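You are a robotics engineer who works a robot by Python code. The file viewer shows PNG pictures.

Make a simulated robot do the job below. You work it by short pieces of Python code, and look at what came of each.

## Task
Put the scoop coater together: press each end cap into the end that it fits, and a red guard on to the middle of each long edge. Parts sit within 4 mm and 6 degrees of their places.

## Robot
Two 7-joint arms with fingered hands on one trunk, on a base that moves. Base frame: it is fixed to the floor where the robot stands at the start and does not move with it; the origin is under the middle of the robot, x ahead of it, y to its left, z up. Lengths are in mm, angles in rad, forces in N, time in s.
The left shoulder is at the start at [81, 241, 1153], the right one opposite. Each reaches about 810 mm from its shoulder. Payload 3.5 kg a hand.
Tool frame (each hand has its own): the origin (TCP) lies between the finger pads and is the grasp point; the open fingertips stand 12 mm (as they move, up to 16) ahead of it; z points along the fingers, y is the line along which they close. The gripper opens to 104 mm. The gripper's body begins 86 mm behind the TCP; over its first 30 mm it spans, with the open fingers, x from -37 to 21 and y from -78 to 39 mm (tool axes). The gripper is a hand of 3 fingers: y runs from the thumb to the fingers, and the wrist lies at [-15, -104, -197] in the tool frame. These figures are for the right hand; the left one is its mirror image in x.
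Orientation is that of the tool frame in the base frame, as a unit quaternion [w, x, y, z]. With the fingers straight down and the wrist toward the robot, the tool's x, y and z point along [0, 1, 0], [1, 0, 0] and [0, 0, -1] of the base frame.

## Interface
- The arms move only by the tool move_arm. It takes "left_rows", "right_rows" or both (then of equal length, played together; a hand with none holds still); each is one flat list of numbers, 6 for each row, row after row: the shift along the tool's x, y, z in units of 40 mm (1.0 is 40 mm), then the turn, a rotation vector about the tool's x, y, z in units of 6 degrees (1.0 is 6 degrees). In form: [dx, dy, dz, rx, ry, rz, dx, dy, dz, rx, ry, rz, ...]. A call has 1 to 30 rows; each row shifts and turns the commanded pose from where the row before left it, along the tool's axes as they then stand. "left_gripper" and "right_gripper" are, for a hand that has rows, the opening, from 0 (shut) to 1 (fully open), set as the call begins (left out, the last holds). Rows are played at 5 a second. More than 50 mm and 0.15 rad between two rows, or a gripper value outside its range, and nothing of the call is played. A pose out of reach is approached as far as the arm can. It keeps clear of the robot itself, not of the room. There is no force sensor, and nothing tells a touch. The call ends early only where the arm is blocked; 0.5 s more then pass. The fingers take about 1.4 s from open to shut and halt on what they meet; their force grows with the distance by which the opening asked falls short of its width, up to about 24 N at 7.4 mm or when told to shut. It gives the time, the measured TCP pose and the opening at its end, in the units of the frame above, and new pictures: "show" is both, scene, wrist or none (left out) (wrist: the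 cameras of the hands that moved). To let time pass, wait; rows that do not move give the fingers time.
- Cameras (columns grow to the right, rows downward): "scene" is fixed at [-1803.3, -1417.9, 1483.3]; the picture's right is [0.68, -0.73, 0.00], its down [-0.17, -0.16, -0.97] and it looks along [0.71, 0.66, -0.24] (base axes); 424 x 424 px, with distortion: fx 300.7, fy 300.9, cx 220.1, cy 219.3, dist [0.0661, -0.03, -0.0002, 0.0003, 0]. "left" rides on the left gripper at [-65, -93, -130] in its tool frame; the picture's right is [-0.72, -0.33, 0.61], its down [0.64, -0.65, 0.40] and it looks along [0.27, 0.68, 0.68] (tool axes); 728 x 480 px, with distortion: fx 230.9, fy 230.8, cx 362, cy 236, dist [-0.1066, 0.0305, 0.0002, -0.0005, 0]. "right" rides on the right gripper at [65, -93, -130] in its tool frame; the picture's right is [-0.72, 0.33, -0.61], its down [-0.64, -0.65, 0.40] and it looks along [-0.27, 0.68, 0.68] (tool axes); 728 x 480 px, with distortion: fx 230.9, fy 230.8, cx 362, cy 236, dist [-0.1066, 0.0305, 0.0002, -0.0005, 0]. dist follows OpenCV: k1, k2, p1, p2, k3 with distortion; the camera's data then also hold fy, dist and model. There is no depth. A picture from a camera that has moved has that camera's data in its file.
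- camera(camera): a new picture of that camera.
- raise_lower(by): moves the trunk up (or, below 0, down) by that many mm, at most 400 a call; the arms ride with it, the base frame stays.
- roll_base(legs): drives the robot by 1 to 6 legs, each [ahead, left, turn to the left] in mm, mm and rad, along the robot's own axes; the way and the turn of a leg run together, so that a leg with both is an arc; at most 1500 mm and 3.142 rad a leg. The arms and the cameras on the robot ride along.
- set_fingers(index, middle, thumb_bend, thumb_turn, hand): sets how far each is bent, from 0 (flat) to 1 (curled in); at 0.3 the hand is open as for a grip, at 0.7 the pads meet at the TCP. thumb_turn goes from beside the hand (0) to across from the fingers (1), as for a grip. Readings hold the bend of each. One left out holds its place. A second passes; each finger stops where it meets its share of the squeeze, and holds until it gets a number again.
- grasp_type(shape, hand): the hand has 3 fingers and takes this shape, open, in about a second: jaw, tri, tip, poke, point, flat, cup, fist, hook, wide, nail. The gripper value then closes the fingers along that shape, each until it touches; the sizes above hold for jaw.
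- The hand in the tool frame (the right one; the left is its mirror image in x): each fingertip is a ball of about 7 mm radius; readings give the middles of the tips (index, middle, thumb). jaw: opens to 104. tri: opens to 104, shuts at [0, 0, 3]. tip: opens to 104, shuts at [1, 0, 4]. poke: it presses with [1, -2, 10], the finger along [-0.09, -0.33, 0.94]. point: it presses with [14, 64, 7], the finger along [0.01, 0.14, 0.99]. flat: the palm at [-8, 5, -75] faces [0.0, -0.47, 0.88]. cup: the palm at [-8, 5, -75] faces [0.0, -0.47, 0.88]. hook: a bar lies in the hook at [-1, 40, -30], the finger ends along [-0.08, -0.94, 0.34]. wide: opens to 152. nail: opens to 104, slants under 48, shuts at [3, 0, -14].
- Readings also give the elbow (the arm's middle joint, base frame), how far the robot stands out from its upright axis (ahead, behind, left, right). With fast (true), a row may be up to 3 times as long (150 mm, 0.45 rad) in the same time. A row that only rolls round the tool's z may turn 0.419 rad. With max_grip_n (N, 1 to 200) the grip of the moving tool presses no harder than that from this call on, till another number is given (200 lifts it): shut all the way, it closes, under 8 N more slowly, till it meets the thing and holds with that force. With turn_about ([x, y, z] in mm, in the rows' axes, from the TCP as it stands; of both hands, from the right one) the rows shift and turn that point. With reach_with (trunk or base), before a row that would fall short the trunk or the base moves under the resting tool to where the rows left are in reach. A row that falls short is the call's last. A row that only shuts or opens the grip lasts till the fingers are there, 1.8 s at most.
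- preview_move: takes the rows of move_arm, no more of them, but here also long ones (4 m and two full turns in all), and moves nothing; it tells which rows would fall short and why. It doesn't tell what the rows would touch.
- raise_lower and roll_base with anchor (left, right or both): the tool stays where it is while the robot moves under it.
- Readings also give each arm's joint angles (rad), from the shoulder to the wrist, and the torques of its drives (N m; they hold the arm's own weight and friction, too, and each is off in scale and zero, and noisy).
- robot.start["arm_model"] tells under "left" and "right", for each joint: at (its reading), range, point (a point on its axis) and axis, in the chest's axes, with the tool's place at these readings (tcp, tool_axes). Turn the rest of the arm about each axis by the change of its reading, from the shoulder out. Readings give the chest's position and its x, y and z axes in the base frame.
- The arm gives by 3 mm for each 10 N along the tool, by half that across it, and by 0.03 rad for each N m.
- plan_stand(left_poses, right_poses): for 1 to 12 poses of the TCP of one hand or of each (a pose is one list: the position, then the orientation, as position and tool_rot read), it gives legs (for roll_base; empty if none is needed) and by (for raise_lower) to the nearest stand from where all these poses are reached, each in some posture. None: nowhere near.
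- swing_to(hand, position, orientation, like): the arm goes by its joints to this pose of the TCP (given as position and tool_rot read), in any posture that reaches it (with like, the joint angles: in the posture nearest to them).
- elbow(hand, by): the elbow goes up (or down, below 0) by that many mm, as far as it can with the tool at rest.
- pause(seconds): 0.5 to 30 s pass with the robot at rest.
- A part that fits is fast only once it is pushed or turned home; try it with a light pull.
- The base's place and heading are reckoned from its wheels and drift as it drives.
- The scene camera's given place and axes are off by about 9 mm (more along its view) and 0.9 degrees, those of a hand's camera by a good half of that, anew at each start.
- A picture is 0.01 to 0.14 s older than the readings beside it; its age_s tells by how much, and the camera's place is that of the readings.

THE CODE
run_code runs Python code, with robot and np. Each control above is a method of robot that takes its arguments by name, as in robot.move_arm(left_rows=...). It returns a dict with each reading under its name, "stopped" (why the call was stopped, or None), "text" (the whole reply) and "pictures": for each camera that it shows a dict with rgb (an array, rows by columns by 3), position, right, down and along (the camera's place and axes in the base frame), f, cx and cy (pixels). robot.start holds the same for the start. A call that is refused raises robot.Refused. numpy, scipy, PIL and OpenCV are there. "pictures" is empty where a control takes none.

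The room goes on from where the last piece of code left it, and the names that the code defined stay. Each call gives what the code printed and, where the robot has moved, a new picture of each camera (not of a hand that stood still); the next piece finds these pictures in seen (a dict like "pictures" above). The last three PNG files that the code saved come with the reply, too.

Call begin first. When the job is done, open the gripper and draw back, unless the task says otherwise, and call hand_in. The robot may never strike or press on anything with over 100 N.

Request:
begin()

```text
The code runs in /workdir/runs/start0.
t: 0.0
left_position: [443.1, 305.7, 1103.3]
left_tool_rot: [0.0, 0.707, 0.707, 0.0]
left_grip_width: 104.1
left_shape: jaw
left_bend: [0.3, 0.3, 0.3, 0.97]
left_fingertips: [[-6.1, 58.2, 4.2], [11.3, 59.0, 3.7], [0.1, -59.2, 2.4]]
left_joint angles: [1.251, 0.988, -0.333, 2.229, 1.229, -2.009, 0.806]
left_joint torques: [9.21, 3.34, 3.96, 0.19, -0.32, 0.4, -0.01]
left_elbow: [243.3, 487.5, 1093.9]
right_position: [473.9, -40.6, 1188.5]
right_tool_rot: [0.0, 0.707, 0.707, 0.0]
right_grip_width: 103.6
right_shape: jaw
right_bend: [0.3, 0.3, 0.3, 0.97]
right_fingertips: [[5.5, 57.7, 2.9], [-11.2, 59.7, 4.2], [-0.4, -58.6, 1.8]]
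right_joint angles: [2.096, 0.311, -1.169, 1.758, -1.801, 1.916, -1.792]
right_joint torques: [11.92, 0.76, 4.46, -1.82, -0.47, -0.11, -0.02]
right_elbow: [352.1, -308.2, 1265.0]
trunk travel left (down, up): [-250.0, 504.0]
robot x, y, heading: [0.4, 1.3, 0.0]
stands out: [550.0, 240.0, 565.0, 372.0]
chest position: [61.5, -1.2, 1156.1]
chest axes: [[0.9853, 0.0, -0.1709], [0.0, 1.0, 0.0], [0.1709, 0.0, 0.9853]]
at 0 s; pictures: scene, right, left
```

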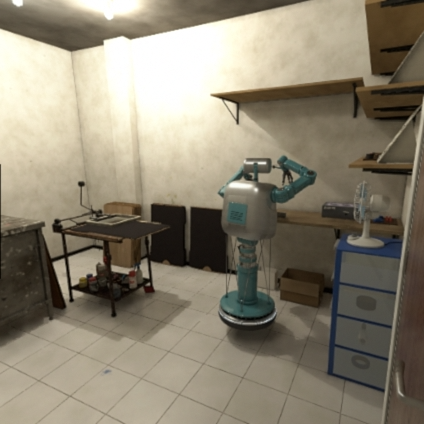

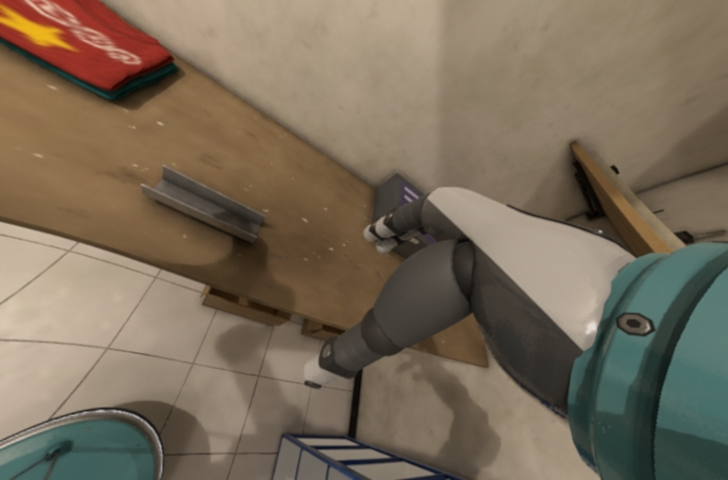

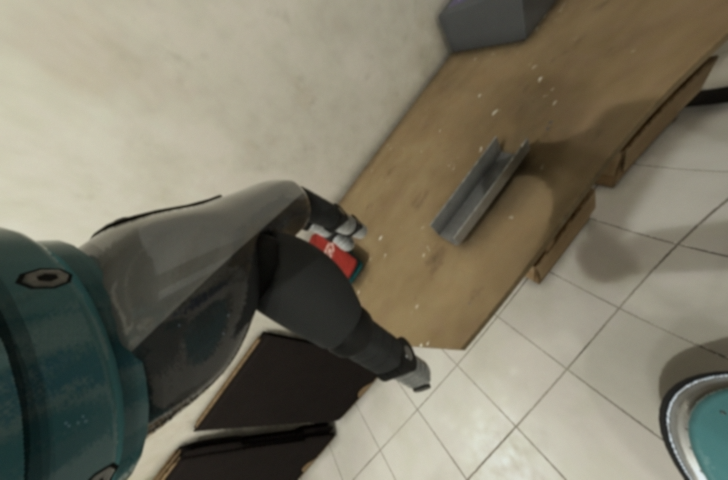

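```python
import numpy as np, cv2
from PIL import Image
s=robot.start
print(s.keys())
for k,v in s['pictures'].items():
    print(k,{a:(b if a!='rgb' else b.shape) for a,b in v.items()})
print(s['arm_model'])
def save(img,name,scale=1,crop=None):
    if crop: img=img[crop[1]:crop[3],crop[0]:crop[2]]
    img=cv2.resize(img,None,fx=scale,fy=scale,interpolation=cv2.INTER_CUBIC)
    Image.fromarray(img).save(name)
save(s['pictures']['scene']['rgb'],'a.png',5,(200,140,424,340))
save(s['pictures']['right']['rgb'],'b.png',2)
save(s['pictures']['left']['rgb'],'c.png',2)
```

```text
dict_keys(['stopped', 'text', 't', 'left_position', 'left_tool_rot', 'left_grip_width', 'left_shape', 'left_bend', 'left_fingertips', 'left_joint angles', 'left_joint torques', 'left_elbow', 'right_position', 'right_tool_rot', 'right_grip_width', 'right_shape', 'right_bend', 'right_fingertips', 'right_joint angles', 'right_joint torques', 'right_elbow', 'trunk travel left (down, up)', 'robot x, y, heading', 'stands out', 'chest position', 'chest axes', 'pictures', 'arm_model'])
scene {'position': array([-1803.3, -1417.9,  1483.3]), 'right': array([ 0.6841, -0.7294,  0.    ]), 'down': array([-0.1718, -0.1611, -0.9719]), 'along': array([ 0.7089,  0.6648, -0.2356]), 'f': 300.7, 'cx': 220.1, 'cy': 219.3, 'fy': 300.9, 'dist': array([ 0.0661, -0.03  , -0.0002,  0.0003,  0.    ]), 'model': 'radial', 'age_s': 0.036, 'rgb': (424, 424, 3)}
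right {'position': array([ 380.5,   24. , 1319.5]), 'right': array([ 0.3262, -0.7192,  0.6135]), 'down': array([-0.6526, -0.6409, -0.4043]), 'along': array([ 0.6839, -0.2685, -0.6784]), 'f': 230.9, 'cx': 362.0, 'cy': 236.0, 'fy': 230.8, 'dist': array([-0.1066,  0.0305,  0.0002, -0.0005,  0.    ]), 'model': 'radial', 'age_s': 0.014, 'rgb': (480, 728, 3)}
left {'position': array([ 351. ,  239. , 1232.5]), 'right': array([-0.3264, -0.7195, -0.613 ]), 'down': array([-0.6541,  0.6401, -0.4031]), 'along': array([ 0.6824,  0.2694, -0.6795]), 'f': 230.9, 'cx': 362.0, 'cy': 236.0, 'fy': 230.8, 'dist': array([-0.1066,  0.0305,  0.0002, -0.0005,  0.    ]), 'model': 'radial', 'age_s': 0.036, 'rgb': (480, 728, 3)}
{'left': {'at': [1.25192, 0.98803, -0.33406, 2.22896, 1.22924, -2.00852, 0.80599], 'range': [[-1.15192, 2.96706], [-0.40143, 2.56563], [-2.56563, 2.56563], [0.03491, 2.51327], [-2.86234, 2.86234], [-2.00713, 2.00713], [-3.00197, 3.00197]], 'point': [[20.0, 173.5, 0.0], [20.0, 240.5, 0.0], [67.3, 316.1, -15.6], [193.6, 487.1, -28.7], [226.0, 444.7, 48.2], [248.7, 321.0, 189.7], [288.8, 321.1, 152.0]], 'axis': [[0.0, -1.0, 0.0], [0.3134, 0.0, 0.9496], [-0.5226, -0.8349, 0.1725], [0.6463, -0.5199, -0.5586], [-0.1203, 0.6534, -0.7474], [-0.4936, -0.6926, -0.526], [-0.7291, -0.0001, 0.6844]], 'slides': [False, False, False, False, False, False, False], 'tcp': [385.3, 306.0, 13.1], 'tool_axes': [[-0.0002, 1.0, 0.0], [0.9854, 0.0002, 0.1704], [0.1704, 0.0, -0.9854]]}, 'right': {'at': [2.09562, 0.31032, -1.16989, 1.75702, -1.80205, 1.91585, -1.79193], 'range': [[-1.15192, 2.96706], [-0.40143, 2.56563], [-2.56563, 2.56563], [0.03491, 2.51327], [-2.86234, 2.86234], [-2.00713, 2.00713], [-3.00197, 3.00197]], 'point': [[20.0, -173.5, 0.0], [20.0, -240.5, 0.0], [94.6, -268.1, 43.2], [269.9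, -307.4, 157.7], [284.0, -229.6, 207.7], [264.0, -55.8, 280.0], [304.1, -55.8, 242.4]], 'axis': [[0.0, -1.0, 0.0], [0.5011, 0.0, -0.8654], [0.8241, -0.3053, 0.4772], [-0.5645, -0.3717, 0.737], [-0.1057, 0.9181, 0.382], [-0.6675, 0.2192, -0.7116], [0.7294, 0.0002, -0.6841]], 'slides': [False, False, False, False, False, False, False], 'tcp': [400.6, -40.6, 103.5], 'tool_axes': [[-0.0002, 1.0, 0.0001], [0.9853, 0.0002, 0.1708], [0.1708, 0.0001, -0.9853]]}}
at 0 s; pictures: a.png, b.png, c.png
```

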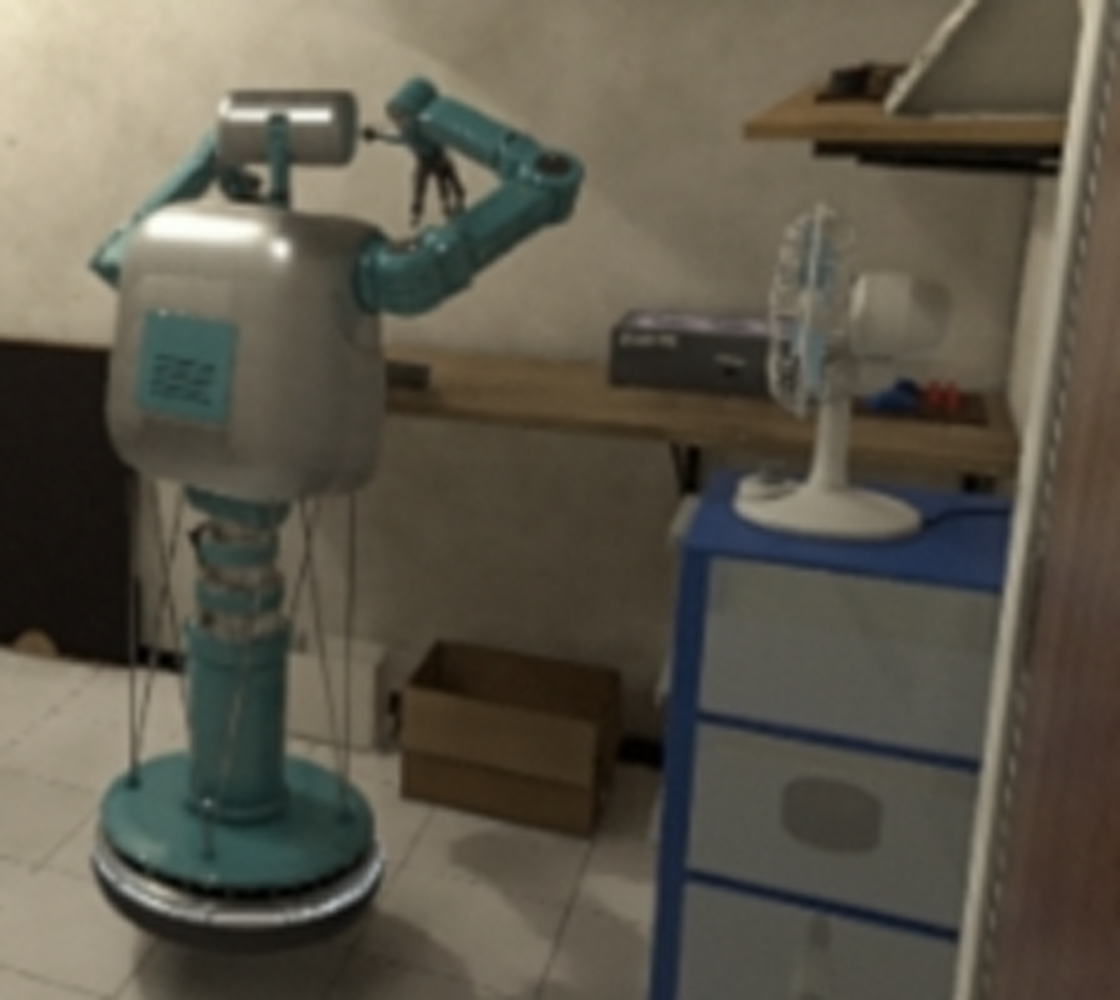

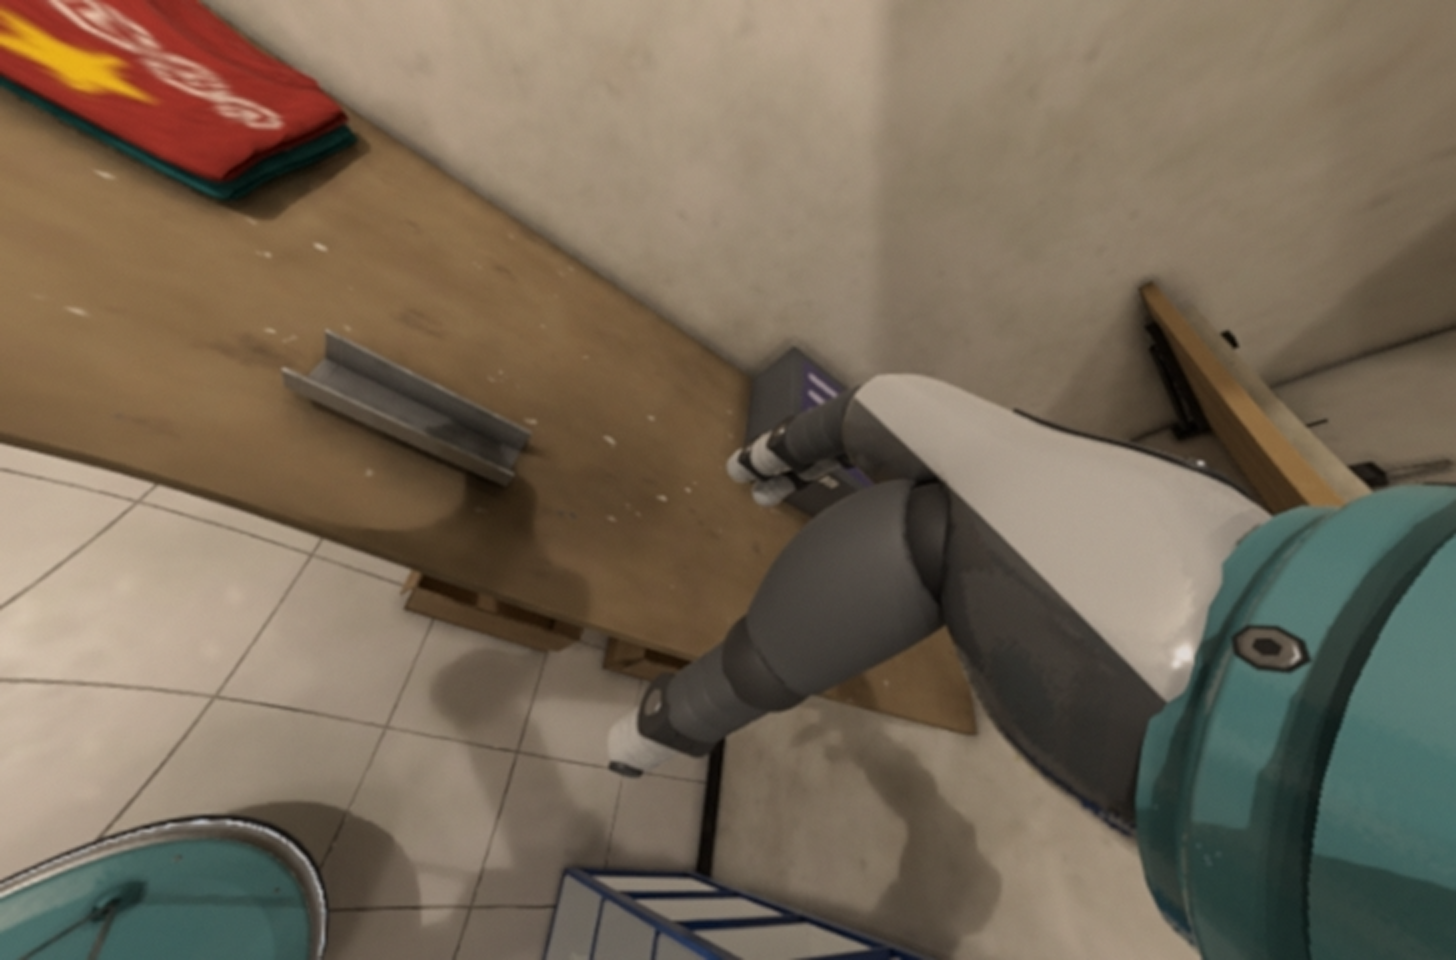

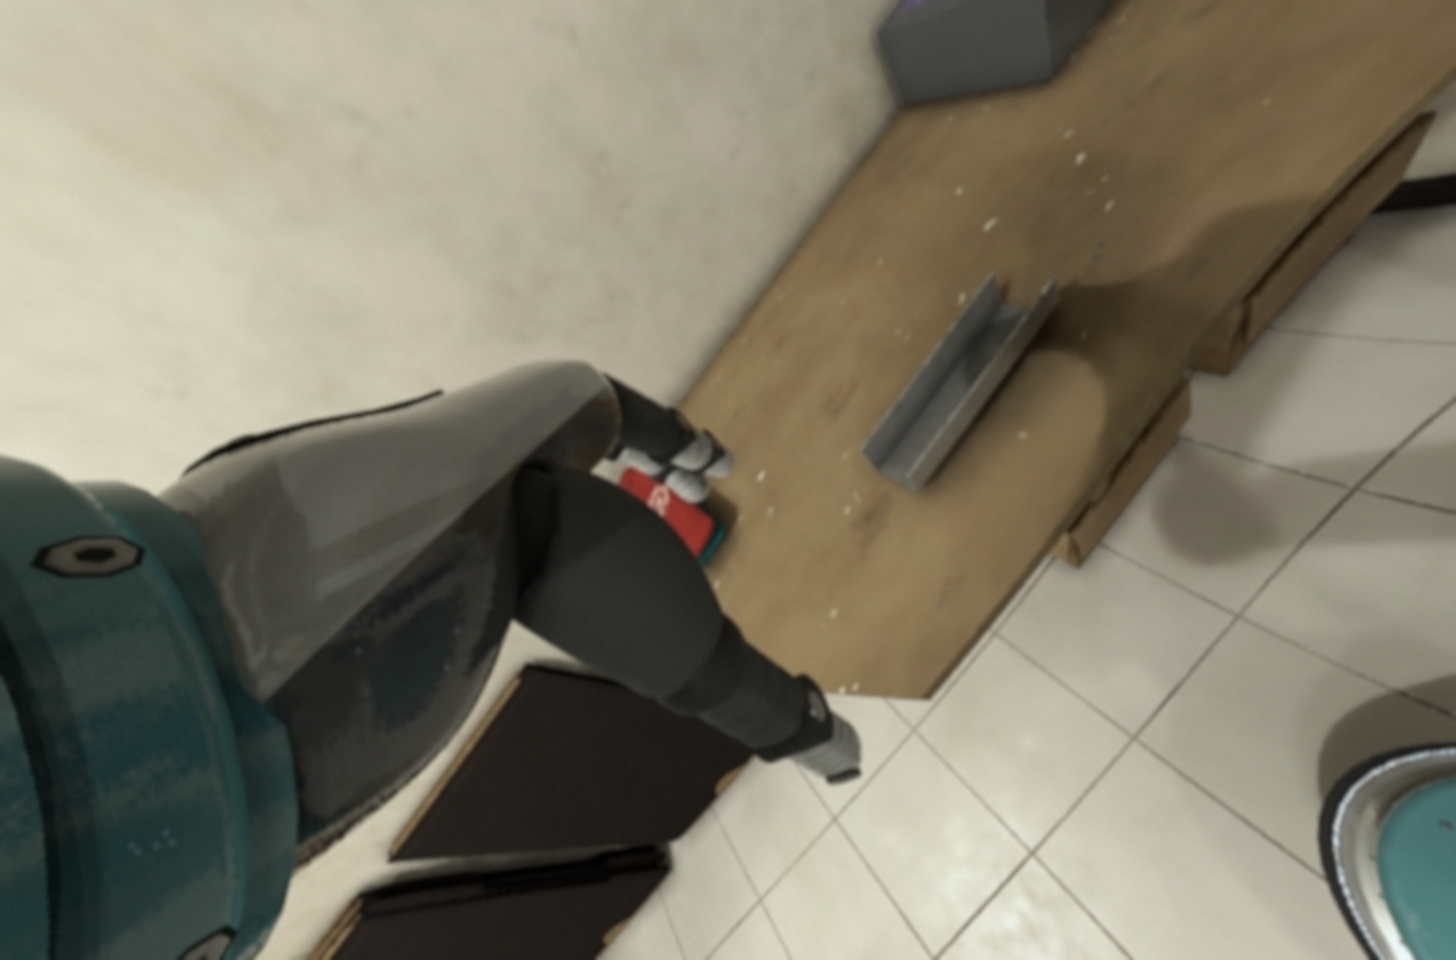

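```python
from scipy.spatial.transform import Rotation as Rot
def camR(c): return np.array([c['right'],c['down'],c['along']]).T
def Kof(c): return np.array([[c['f'],0,c['cx']],[0,c['fy'],c['cy']],[0,0,1.]])
def ray(c,u,v):
    p=cv2.undistortPointsIter(np.array([[[u,v]]],float),Kof(c),np.array(c['dist'],float),None,None,(3,100,1e-9))[0,0]
    d=camR(c)@np.array([p[0],p[1],1]); return d/np.linalg.norm(d)
def proj(c,P):
    P=np.atleast_2d(np.array(P,float)); q=(P-c['position'])@camR(c)
    x=q[:,0]/q[:,2];y=q[:,1]/q[:,2];k1,k2,p1,p2,k3=c['dist'];r2=x*x+y*y
    g=1+k1*r2+k2*r2**2+k3*r2**3
    xd=x*g+2*p1*x*y+p2*(r2+2*x*x);yd=y*g+p1*(r2+2*y*y)+2*p2*x*y
    return np.stack([c['f']*xd+c['cx'],c['fy']*yd+c['cy']],1)
def tri(obs):
    A=np.zeros((3,3));b=np.zeros(3)
    for c,u,v in obs:
        d=ray(c,u,v);M=np.eye(3)-np.outer(d,d);A+=M;b+=M@c['position']
    P=np.linalg.solve(A,b)
    return P,[float(np.linalg.norm(np.cross(P-c['position'],ray(c,u,v)))) for c,u,v in obs]
def onz(c,u,v,z):
    d=ray(c,u,v);return c['position']+d*(z-c['position'][2])/d[2]
np.set_printoptions(precision=1,suppress=True,linewidth=150)
R0=s['pictures']['right'];L0=s['pictures']['left'];S0=s['pictures']['scene']
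for a,b in [((329,333),(863,452)),((285,370),(915,487)),((530,436),(993,275)),((513,476),(1056,280)),((320,246),(761,476)),((610,440),(990,224)),((661,497),(1080,158)),((369,472),(1022,435))]:
    print(tri([(R0,a[0]/2-.25,a[1]/2-.25),(L0,b[0]/2-.25,b[1]/2-.25)]))
```

```text
(array([599.8, 249.7, 898.1]), [5.760274545071648, 5.760274545071686])
(array([544.2, 236.6, 901.3]), [9.34889519656693, 9.348895196566932])
(array([649.6,  64.8, 902.5]), [3.9340567359445338, 3.9340567359445617])
(array([597.8,  49.2, 909.4]), [5.026479618217421, 5.026479618217247])
(array([689.9, 352.6, 860.8]), [5.938506556182784, 5.938506556182797])
(array([741.7,  -2.1, 864.3]), [5.421539523109237, 5.421539523109298])
(array([721.8, -93.7, 868.4]), [5.155476752521491, 5.155476752521384])
(array([537.2, 145.7, 863.7]), [5.147672530726253, 5.1476725307261635])
at 0 s; pictures: none, as the robot has not moved
```

```python
def sc(u,v): return (200+u/5,140+v/5)
for n,(u,v),z in [('blue',(895,405),865),('red',(945,405),865),('bench front right',(1015,440),860),('bench front mid',(600,415),860),('bench rear right',(1000,395),860),('cab corner',(690,545),850),('cab back',(720,475),850),('box',(612,385),860),('cardbox',(595,832),0),('cardbox',(402,795),0),('fan',(825,520),850)]:
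    print(n,onz(S0,*sc(u,v),z))
print('cab foot',onz(S0,329,373,0),onz(S0,386,391,0))
for n,(u,v),z in [('bench fr',(975,732),860),('bench f',(0,435),860),('bench f',(600,630),860),('bench rear',(750,378),860),('bench rear',(370,125),860),('cab top',(568,870),850),('cab foot',(698,873),0),('wall',(712,800),0),('box',(404,608),200),('box',(560,650),200)]:
    print(n,onz(R0,u/2,v/2,z))
print(tri([(R0,568/2,870/2),(S0,*sc(712,475))]))
print(tri([(R0,975/2,732/2),(S0,*sc(1015,440))]))
print(tri([(R0,1148/2,284/2),(S0,*sc(748,128))]))
```

```text
blue [ 925. -688.  865.]
red [ 980.9 -747.5  865. ]
bench front right [ 829.6 -884.2  860. ]
bench front mid [ 545.1 -354.5  860. ]
bench rear right [1145.5 -788.5  860. ]
cab corner [  31.1 -716.9  850. ]
cab back [ 365.8 -622.2  850. ]
box [ 767.  -271.8  860. ]
cardbox [ 743.4 -316.4    0. ]
cardbox [611.8  22.7   0. ]
fan [ 251.9 -803.   850. ]
cab foot [ -25.2 -749.4    0. ] [   73.6 -1064.9     0. ]
bench fr [ 771.8 -843.7  860. ]
bench f [434.8 295.5 860. ]
bench f [ 551.2 -113.4  860. ]
bench rear [1065.3 -121.9  860. ]
bench rear [887.  485.9 860. ]
cab top [ 364.5 -197.6  850. ]
cab foot [ 447.1 -970.6    0. ]
wall [ 628.1 -939.5    0. ]
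box [596.3  76.4 200. ]
box [ 702.8 -249.9  200. ]
(array([ 430.1, -419.3,  743.7]), [170.76620218141338, 170.76620218141335])
(array([ 792.6, -885.6,  854.2]), [15.167671201880282, 15.167671201880415])
(array([1055.6, -348.1, 1342.6]), [38.62968949820577, 38.62968949820608])
at 0 s; pictures: none, as the robot has not moved
```

```python
import pickle,time
def q2R(q): return Rot.from_quat([q[1],q[2],q[3],q[0]]).as_matrix()
def R2q(R):
    q=Rot.from_matrix(R).as_quat();return [q[3],q[0],q[1],q[2]]
def Rz(a): return Rot.from_rotvec([0,0,a]).as_matrix()
def Rv(v): return Rot.from_rotvec(v).as_matrix()
DOWN=np.array([[0,1,0],[1,0,0],[0,0,-1.]]).T
st=dict(s)
def upd(r):
    global st
    for k,v in r.items():
        if k!='pictures': st[k]=v
    return r
def pose(h): return np.array(st[h+'_position'],float),q2R(st[h+'_tool_rot'])
cmd={h:pose(h) for h in('left','right')}
def sync(h=None):
    for k in ([h] if h else ['left','right']): cmd[k]=pose(k)
def mkrows(p0,Ra,p1,Rb,n):
    rows=[];rv=Rot.from_matrix(Ra.T@Rb).as_rotvec()/n;R=Ra.copy()
    for i in range(n):
        d=R.T@((p1-p0)/n);rows+=list(d/40)+list(rv/np.radians(6));R=R@Rv(rv)
    return [float(x) for x in rows]
def nsteps(p0,Ra,p1,Rb,step,astep):
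    return max(1,int(np.ceil(np.linalg.norm(p1-p0)/step-1e-6)),int(np.ceil(Rot.from_matrix(Ra.T@Rb).magnitude()/astep-1e-6)))
def rep(h):
    p,R=pose(h);pc,Rc=cmd[h]
    print(h,'at',p,'err',p-pc,'ang',np.round(np.degrees(Rot.from_matrix(R@Rc.T).as_rotvec()),2),'w',st[h+'_grip_width'],'elb',st[h+'_elbow'],'stop',st['stopped'])
def go(h,p=None,R=None,step=30,astep=0.11,grip=None,quiet=False,**kw):
    p0,Ra=cmd[h];p=p0.copy() if p is None else np.array(p,float);R=Ra if R is None else R
    n=nsteps(p0,Ra,p,R,step,astep);rows=mkrows(p0,Ra,p,R,n)
    for i in range(0,n,30):
        a={h+'_rows':rows[6*i:6*(i+30)]};a.update(kw)
        if grip is not None:a[h+'_gripper']=grip
        r=upd(robot.move_arm(**a))
        if r['stopped']:
            print('STOPPED',r['text']);sync(h);return r
    cmd[h]=(p,R)
    if not quiet:rep(h)
    return r
def prev(h,p,R,p0=None):
    p0,Ra=cmd[h];p=np.array(p,float);n=min(30,nsteps(p0,Ra,p,R,40,.14))
    r=robot.preview_move(**{h+'_rows':mkrows(p0,Ra,p,R,n)});print(r['text']);return r
shots=[]
def snap(h):
    r=upd(robot.camera(camera=h));c=r['pictures'][h]
    c=dict(c);c['hand']=h
    if h!='scene': c['tp'],c['tR']=pose(h)
    c['id']=len(shots);shots.append(c);return c
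HD=0.29
prev('right',[600,0,1000],Rz(HD)@DOWN)
go('right',[590,0,1010],Rz(HD)@DOWN)
c=snap('right');print(robot.camera(camera='right')['text'])
save(c['rgb'],'a.png',2)
```

```text
every row is in reach
right fingertips at the last pose, as now bent (base frame): [[654.0, 22.0, 998.0], [660.0, 6.0, 997.0], [543.0, -17.0, 999.0]]
right at [ 590.5   -1.2 1010.8] err [ 0.5 -1.2  0.8] ang [0.  0.  0.2] w 103.6 elb [378.5, -297.4, 1174.3] stop None
taken
at 2 s; pictures: scene, right, a.png
```

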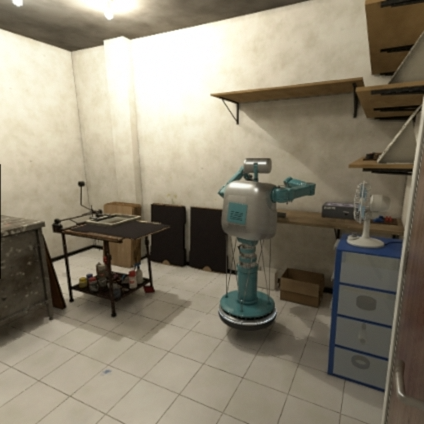

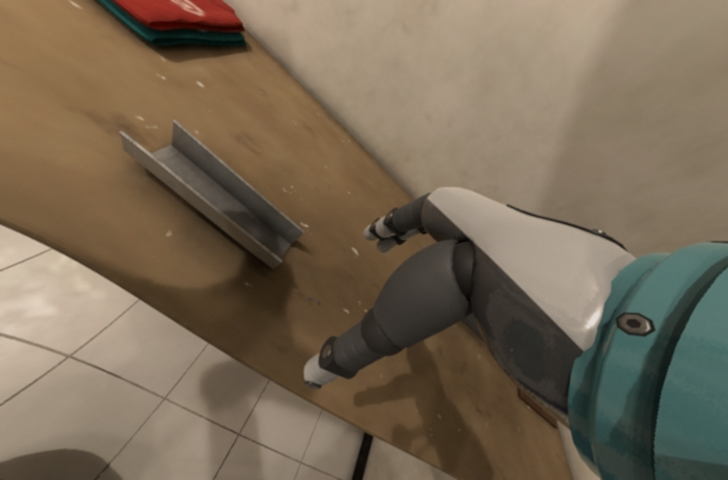

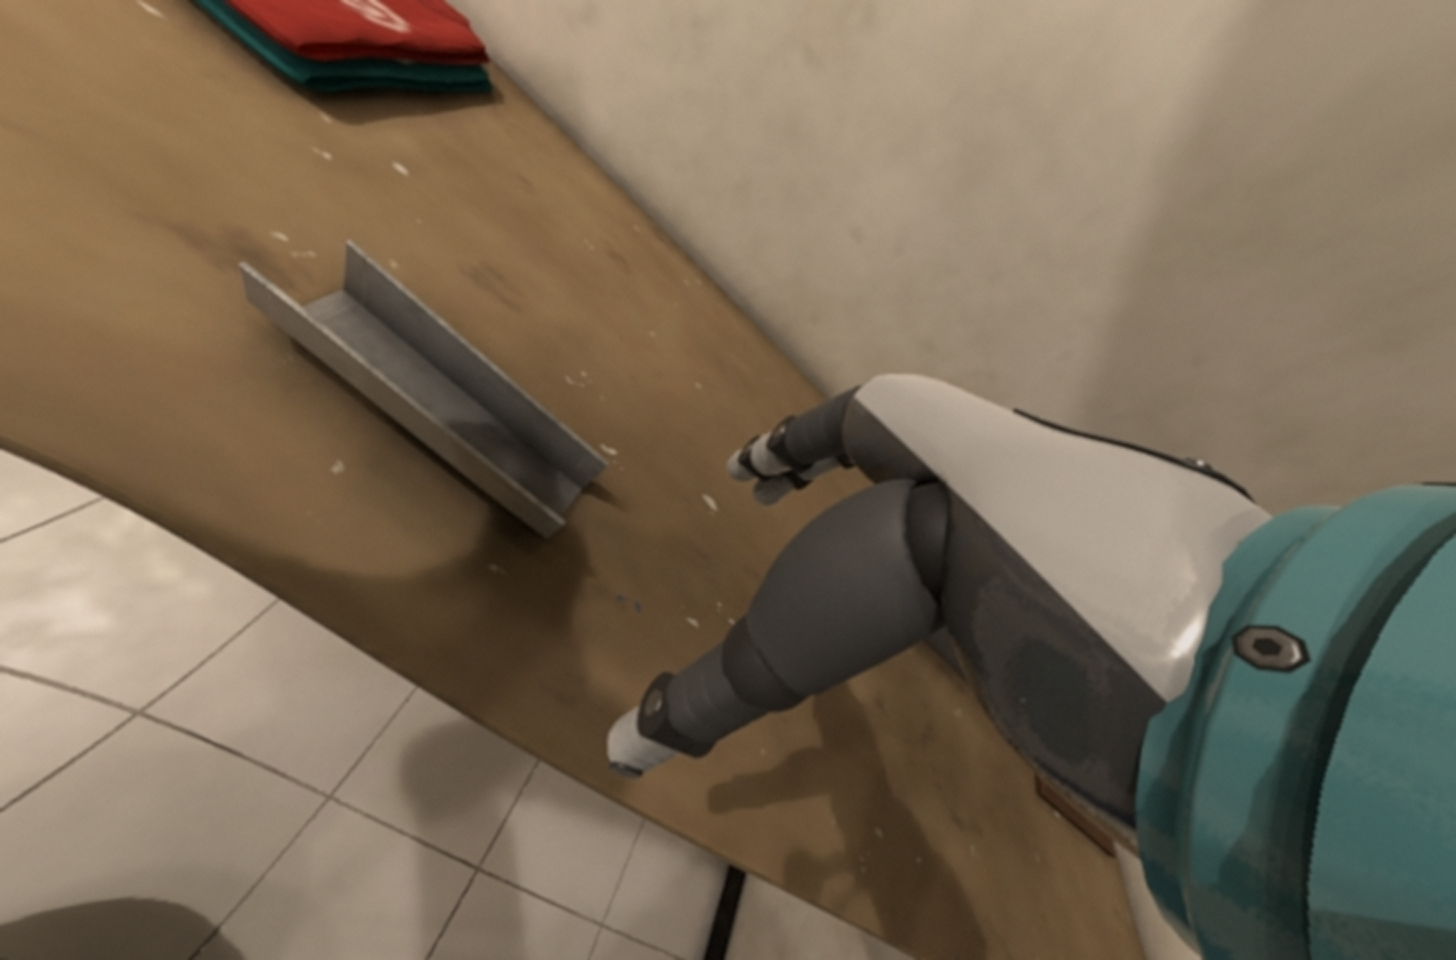

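```python
def virt(c,P,half=120,size=900,up=(0,0,1)):
    P=np.array(P,float);a=P-c['position'];d=np.linalg.norm(a);a/=d
    r=np.cross(a,up);r/=np.linalg.norm(r);dn=np.cross(a,r)
    f=size/2/(half/d);u,v=np.meshgrid(np.arange(size),np.arange(size));cc=(size-1)/2
    D=a+((u.ravel()-cc)/f)[:,None]*r+((v.ravel()-cc)/f)[:,None]*dn
    uv=proj(c,c['position']+D*100).reshape(size,size,2).astype(np.float32)
    img=cv2.remap(c['rgb'],uv[...,0],uv[...,1],cv2.INTER_CUBIC)
    return dict(rgb=img,position=c['position'],right=r,down=dn,along=a,f=f,fy=f,cx=cc,cy=cc,dist=np.zeros(5))
def gam(img,g=0.7): return (255*(img/255.)**g).astype(np.uint8)
go('right',[600,20,960],Rz(HD)@DOWN);c1=snap('right')
go('right',[670,-60,930],Rz(HD+0.6)@DOWN);c2=snap('right')
go('right',[640,100,990],Rz(HD+0.9)@DOWN);c3=snap('right')
for n,c in zip('abc',(c1,c2,c3)): save(gam(virt(c,[598,150,880],150)['rgb']),n+'.png')
```

```text
right at [599.8  20.6 960.5] err [-0.2  0.6  0.5] ang [0.1 0.1 0.1] w 103.6 elb [381.5, -276.6, 1150.8] stop None
right at [652.  -40.8 937.9] err [-18.   19.2   7.9] ang [ 0.1 -0.  -8.9] w 103.6 elb [379.2, -309.4, 1152.6] stop None
right at [652.8 -36.6 941.5] err [  12.8 -136.6  -48.5] ang [  0.1   0.1 -26.1] w 103.6 elb [376.1, -305.3, 1155.2] stop None
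at 5 s; pictures: scene, right, a.png, b.png, c.png
```

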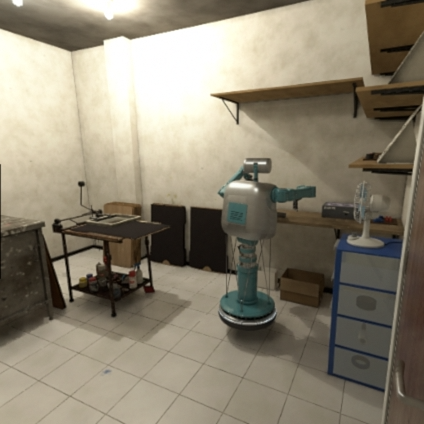

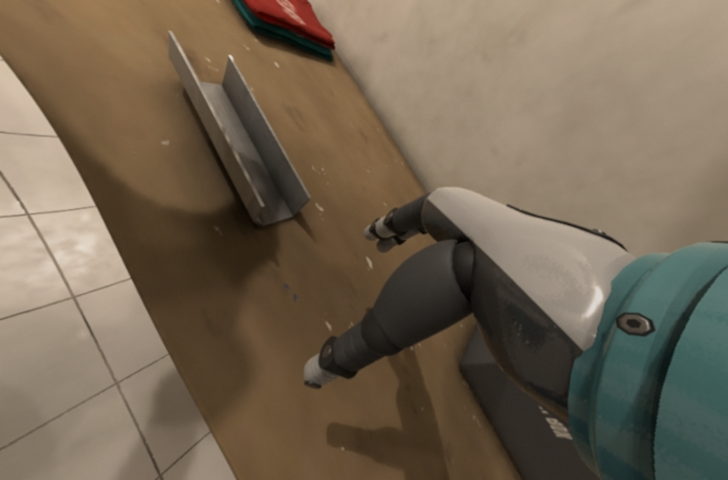

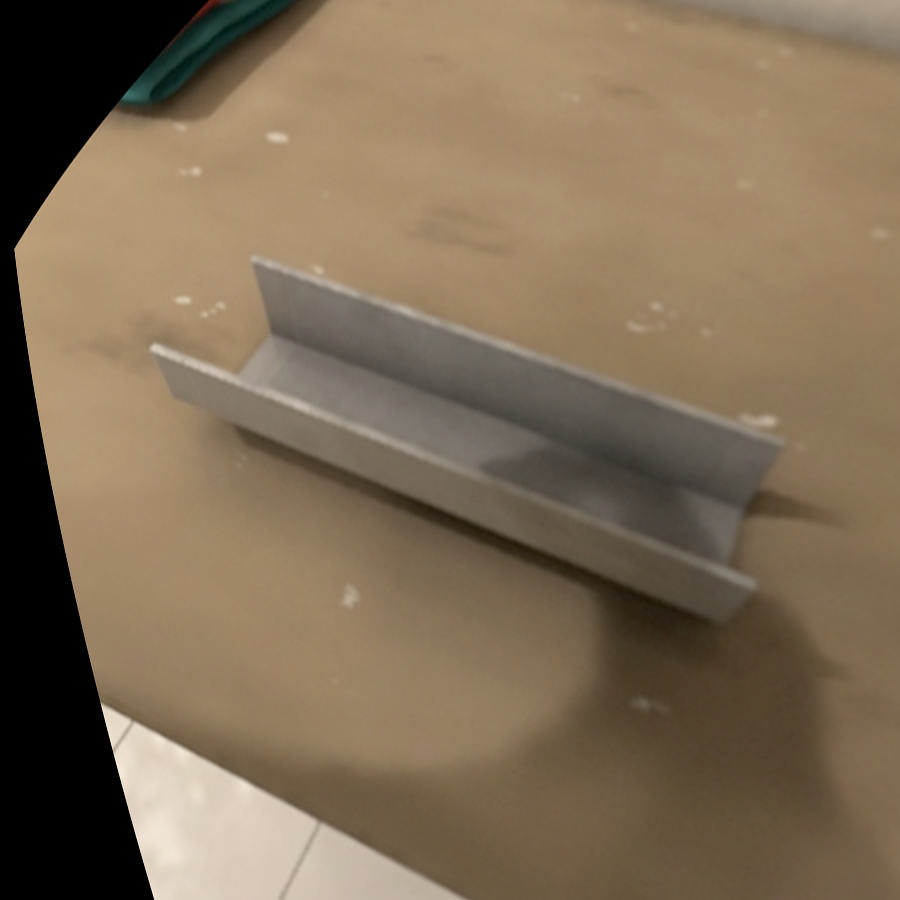

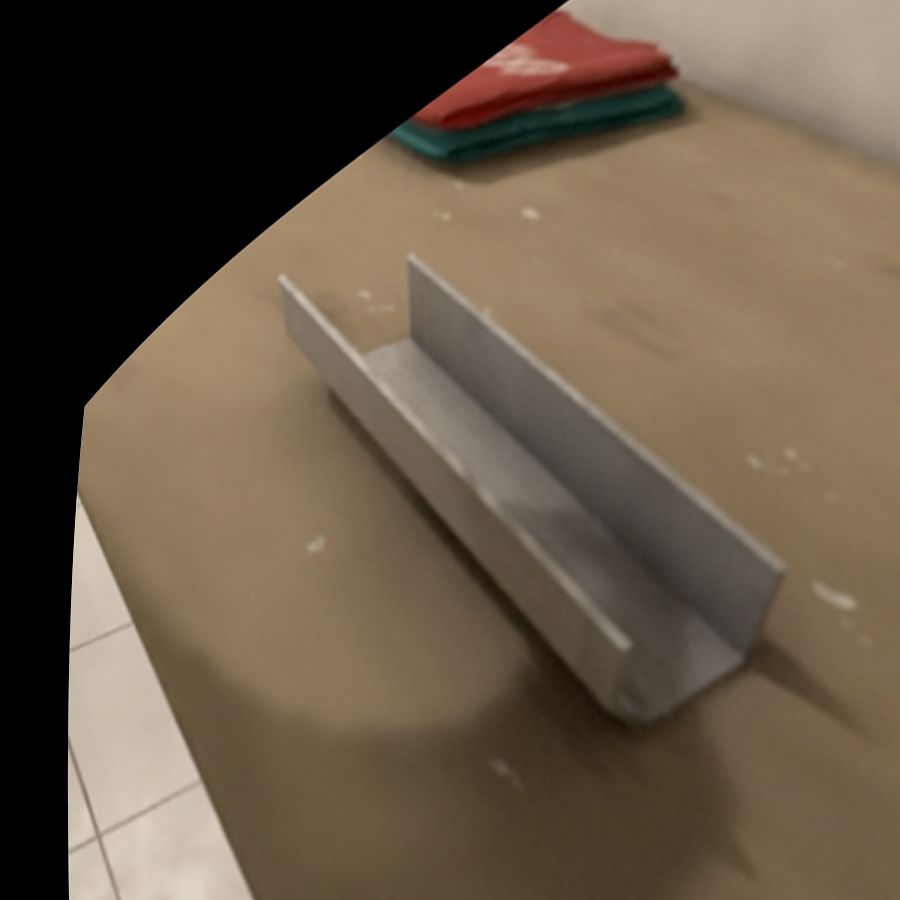

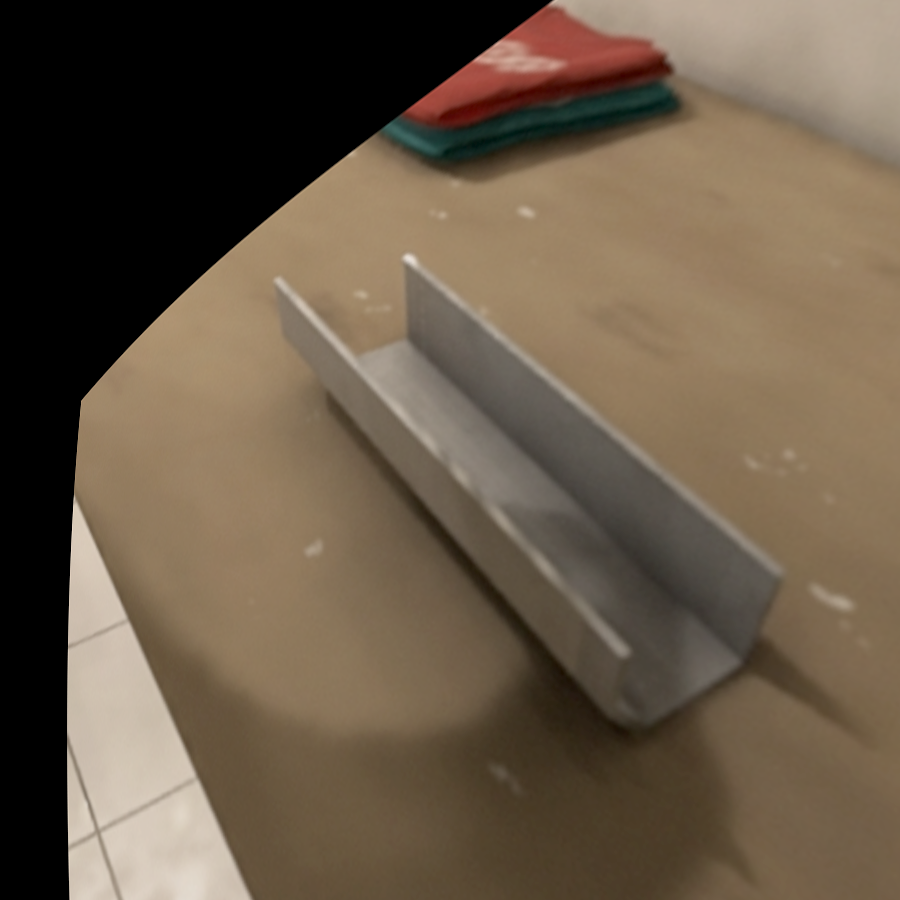

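```python
def go(h,p=None,R=None,step=30,astep=0.11,grip=None,quiet=False,**kw):
    p0,Ra=cmd[h];p=p0.copy() if p is None else np.array(p,float);R=Ra if R is None else R
    n=nsteps(p0,Ra,p,R,step,astep);rows=mkrows(p0,Ra,p,R,n)
    for i in range(0,n,30):
        a={h+'_rows':rows[6*i:6*(i+30)]};a.update(kw)
        if grip is not None:a[h+'_gripper']=grip
        r=upd(robot.move_arm(**a))
        if r['stopped'] or 'short' in r['text'] or 'reach' in r['text']:
            print('STOPPED/SHORT',extra(r));sync(h);raise RuntimeError('short')
    cmd[h]=(p,R)
    e=extra(r)
    if e: print('TXT',e)
    if not quiet:rep(h)
    if np.linalg.norm(pose(h)[0]-p)>15: sync(h);raise RuntimeError('far off')
    return r
def extra(r): return [l for l in r['text'].split('\n') if l.split(':')[0] not in r]
sync('right')
print(st['right_joint angles'],st['chest position'],st['chest axes'])
r=go('right',[620,0,980],Rz(HD)@DOWN);print(r['text'])
```

```text
[1.754, 0.311, -1.648, 1.148, -1.611, 0.866, -3.007] [61.5, -1.0, 1156.2] [[0.9853, 0.0, -0.1708], [0.0, 1.0, -0.0002], [0.1708, 0.0002, 0.9853]]
right at [618.6   0.6 977.6] err [-1.4  0.6 -2.4] ang [ 0.2 -0.3 -0.1] w 103.6 elb [378.5, -285.1, 1199.7] stop None
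t: 6.3
left_position: [443.1, 305.7, 1103.3]
left_tool_rot: [0.0, 0.707, 0.707, 0.0]
left_grip_width: 104.1
left_shape: jaw
left_bend: [0.3, 0.3, 0.3, 0.97]
left_fingertips: [[-6.1, 58.2, 4.2], [11.3, 59.0, 3.7], [0.1, -59.2, 2.4]]
left_joint angles: [1.251, 0.988, -0.333, 2.229, 1.229, -2.009, 0.806]
left_joint torques: [9.22, 3.09, 4.18, -0.1, -0.32, 0.41, 0.0]
left_elbow: [246.4, 489.0, 1096.8]
right_position: [618.6, 0.6, 977.6]
right_tool_rot: [0.001, 0.598, 0.801, 0.003]
right_grip_width: 103.6
right_shape: jaw
right_bend: [0.3, 0.3, 0.3, 0.97]
right_fingertips: [[5.5, 57.7, 2.9], [-11.2, 59.7, 4.2], [-0.4, -58.6, 1.8]]
right_joint angles: [1.911, 0.234, -1.749, 1.384, -1.923, 1.063, -2.133]
right_joint torques: [14.95, 0.44, 5.34, -1.69, -0.24, -0.29, -0.06]
right_elbow: [378.5, -285.1, 1199.7]
right joints allow a turn about the tool's z of: [1.396, -0.524]
trunk travel left (down, up): [-250.0, 504.0]
robot x, y, heading: [0.4, 1.3, 0.0]
stands out: [698.0, 240.0, 565.0, 350.0]
chest position: [61.5, -1.2, 1156.2]
chest axes: [[0.9853, 0.0, -0.1708], [0.0, 1.0, 0.0], [0.1708, 0.0, 0.9853]]
at 6 s; pictures: scene, right
```

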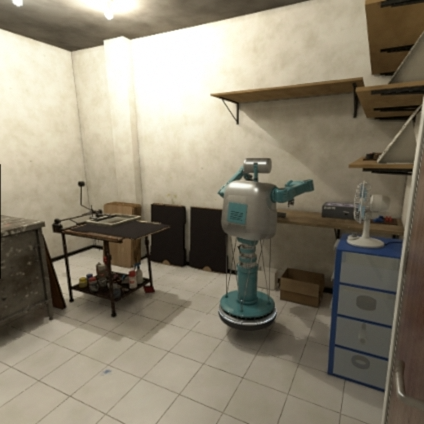

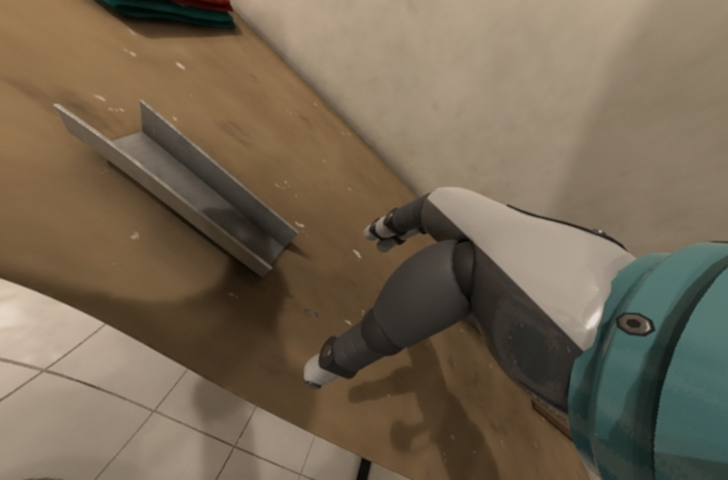

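```python
def tryit(h,p,R):
    try: go(h,p,R)
    except RuntimeError as e: print('..',e)
    robot.pause(seconds=0.5)
    return snap(h)
Rx=lambda a:Rv([a,0,0]);Ry=lambda a:Rv([0,a,0])
snap('right')
tryit('right',[640,60,990],Rz(-0.2)@DOWN)
tryit('right',[620,20,980],Rz(-0.7)@DOWN)
tryit('right',[560,-60,960],Rz(-0.3)@DOWN)
tryit('right',[600,-30,950],Rx(0.5)@DOWN)
tryit('right',[600,30,1000],Ry(0.3)@Rx(0.3)@DOWN)
tryit('right',[690,0,950],Ry(-0.3)@DOWN)
tryit('right',[560,-150,1050],DOWN)
def ortho(c,z,x0,x1,y0,y1,res=1.0):
    xs=np.arange(x1,x0,-res);ys=np.arange(y1,y0,-res);Y,X=np.meshgrid(ys,xs)
    P=np.stack([X.ravel(),Y.ravel(),np.full(X.size,z)],1)
    uv=proj(c,P);q=(P-c['position'])@camR(c);bad=(q[:,2]<=0)|(np.hypot(q[:,0],q[:,1])>2.2*q[:,2]);uv[bad]=-10
    uv=uv.reshape(X.shape+(2,)).astype(np.float32)
    return cv2.remap(c['rgb'],uv[...,0],uv[...,1],cv2.INTER_CUBIC)
ims=[ortho(c,862,480,880,-200,400,1.2) for c in shots if c['hand']=='right']
print(len(ims))
save(gam(np.vstack([np.hstack(ims[i:i+3]) for i in range(0,12,3)])),'a.png')
```

```text
right at [640.5  60.2 987.6] err [ 0.5  0.2 -2.4] ang [-0.2  0.  -0.1] w 103.6 elb [368.8, -161.1, 1184.7] stop None
right at [617.9  20.7 978.4] err [-2.1  0.7 -1.6] ang [ 0.1 -0.2 -0.1] w 103.6 elb [371.9, -152.7, 1182.1] stop None
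right at [559.  -60.8 959. ] err [-1.  -0.8 -1. ] ang [ 0.2 -0.4  0.4] w 103.6 elb [374.0, -311.4, 1185.9] stop None
right at [599.8 -30.7 951.1] err [-0.2 -0.7  1.1] ang [-0.1 -0.5  0.2] w 103.6 elb [350.7, -376.9, 1135.0] stop None
right at [599.7  30.  998.7] err [-0.3  0.  -1.3] ang [-0.1 -0.1  0.1] w 103.8 elb [382.3, -260.1, 1182.8] stop None
right at [688.5  -1.1 948.9] err [-1.5 -1.1 -1.1] ang [-0.1 -0.1  0.1] w 103.8 elb [383.3, -246.6, 1168.5] stop None
right at [ 558.6 -149.8 1047.7] err [-1.4  0.2 -2.3] ang [-0.1  0.1  0.3] w 103.8 elb [319.4, -409.5, 1240.5] stop None
12
at 20 s; pictures: scene, right, a.png
```

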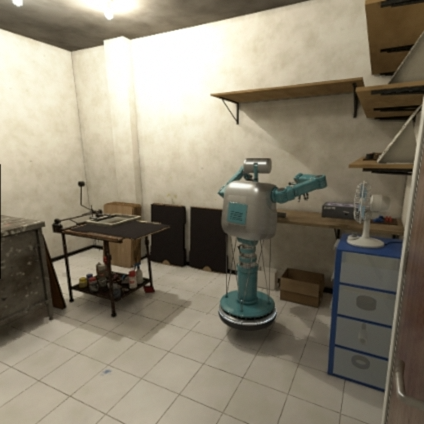

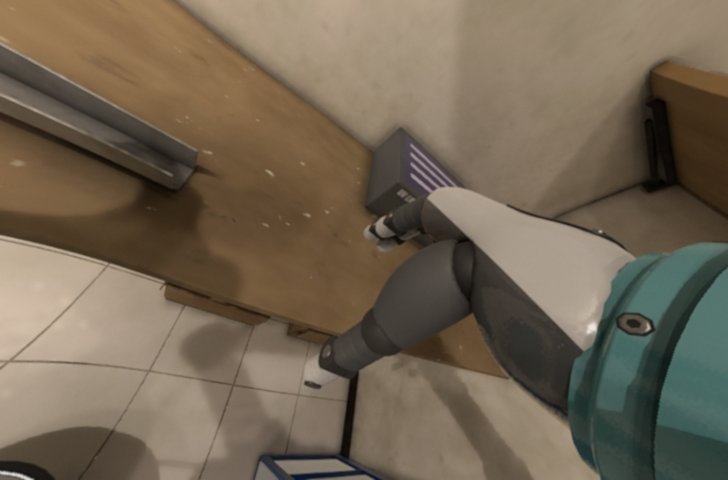

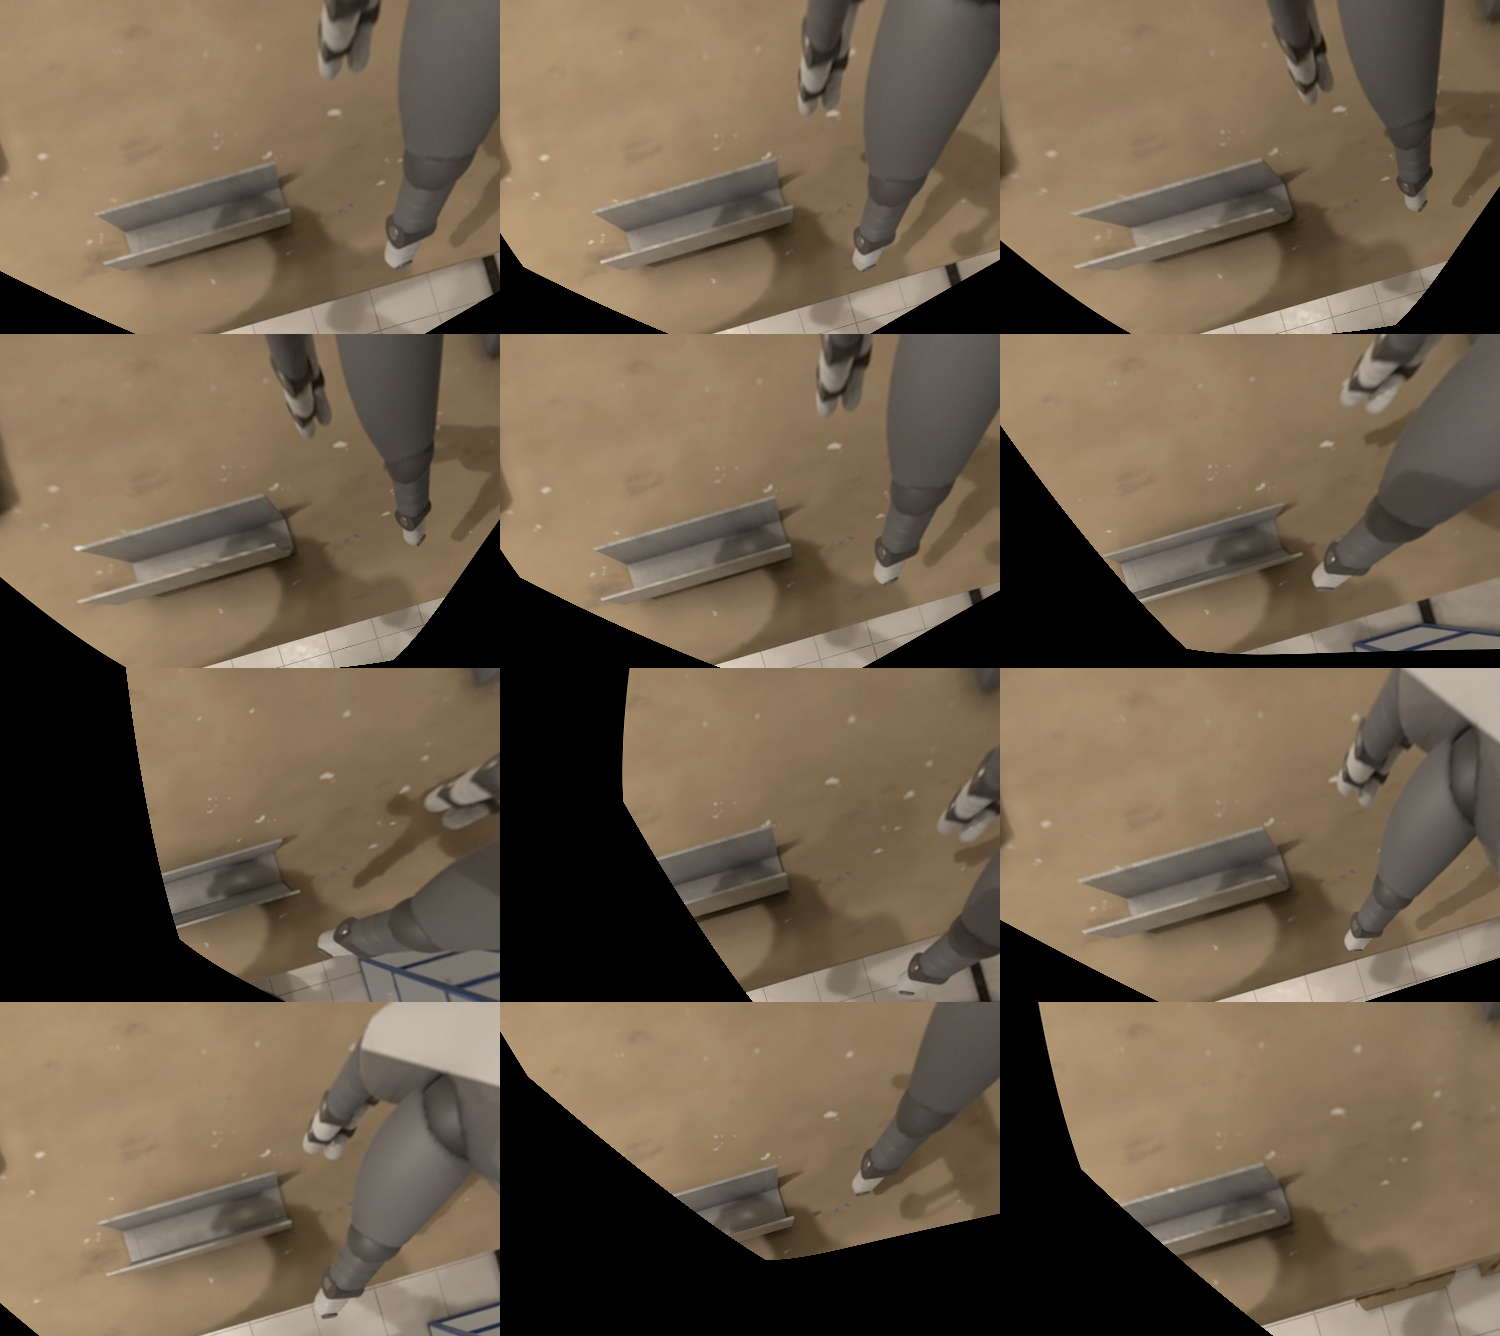

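```python
go('right',[480,-220,1100],DOWN)
snap('left')
tryit('left',[580,300,1010],Rz(HD)@DOWN)
tryit('left',[600,250,980],Rz(-0.2)@DOWN)
tryit('left',[640,150,1000],Rz(0.1)@DOWN)
tryit('left',[620,200,1000],Rz(0.8)@DOWN)
tryit('left',[560,330,960],Rz(0.5)@DOWN)
tryit('left',[600,280,980],Rx(-0.5)@DOWN)
tryit('left',[600,200,1000],Ry(0.3)@Rx(-0.3)@DOWN)
tryit('left',[690,200,980],Ry(-0.3)@DOWN)
tryit('left',[620,50,1000],Rz(0.2)@DOWN)
tryit('left',[560,330,1050],DOWN)
ims=[ortho(c,862,480,880,-200,400,1.2) for c in shots if c['hand']=='left']
ims.append(ims[0]*0)
save(gam(np.vstack([np.hstack(ims[i:i+3]) for i in range(0,12,3)])),'a.png')
```

```text
right at [ 478.3 -220.  1098.5] err [-1.7  0.  -1.5] ang [-0.1 -0.1  0.3] w 103.8 elb [243.9, -478.1, 1250.1] stop None
left at [ 581.7  299.9 1010.8] err [ 1.7 -0.1  0.8] ang [ 0.1  0.2 -0.4] w 104.1 elb [291.9, 447.5, 1077.3] stop None
left at [600.4 249.3 980.2] err [ 0.4 -0.7  0.2] ang [ 0.2 -0.  -0.1] w 104.1 elb [297.1, 438.0, 1067.0] stop None
left at [ 640.3  149.8 1000.4] err [ 0.3 -0.2  0.4] ang [0.1 0.3 0.1] w 104.1 elb [360.7, 337.3, 1081.9] stop None
left at [ 619.3  200.3 1000.1] err [-0.7  0.3  0.1] ang [-0.1  0.1  0.1] w 104.1 elb [366.3, 328.0, 1088.0] stop None
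left at [558.7 329.8 960.3] err [-1.3 -0.2  0.3] ang [0.  0.  0.2] w 104.1 elb [263.2, 467.6, 1065.8] stop None
left at [601.4 280.4 981.3] err [1.4 0.4 1.3] ang [-0.   0.1 -0.2] w 104.1 elb [244.2, 474.4, 1058.3] stop None
left at [ 599.8  201.5 1000.1] err [-0.2  1.5  0.1] ang [-0.1  0.2  0. ] w 104.1 elb [330.3, 396.0, 1091.8] stop None
left at [689.  199.7 980.7] err [-1.  -0.3  0.7] ang [ 0.1 -0.1 -0.1] w 104.1 elb [330.1, 394.5, 1067.5] stop None
left at [619.1  50.6 998.6] err [-0.9  0.6 -1.4] ang [-0.   0.2  0.4] w 104.1 elb [376.2, 264.9, 1096.2] stop None
left at [ 560.4  331.5 1051.3] err [0.4 1.5 1.3] ang [-0.3 -0.2  0.2] w 104.1 elb [253.6, 486.8, 1111.2] stop None
at 43 s; pictures: scene, right, left, a.png
```

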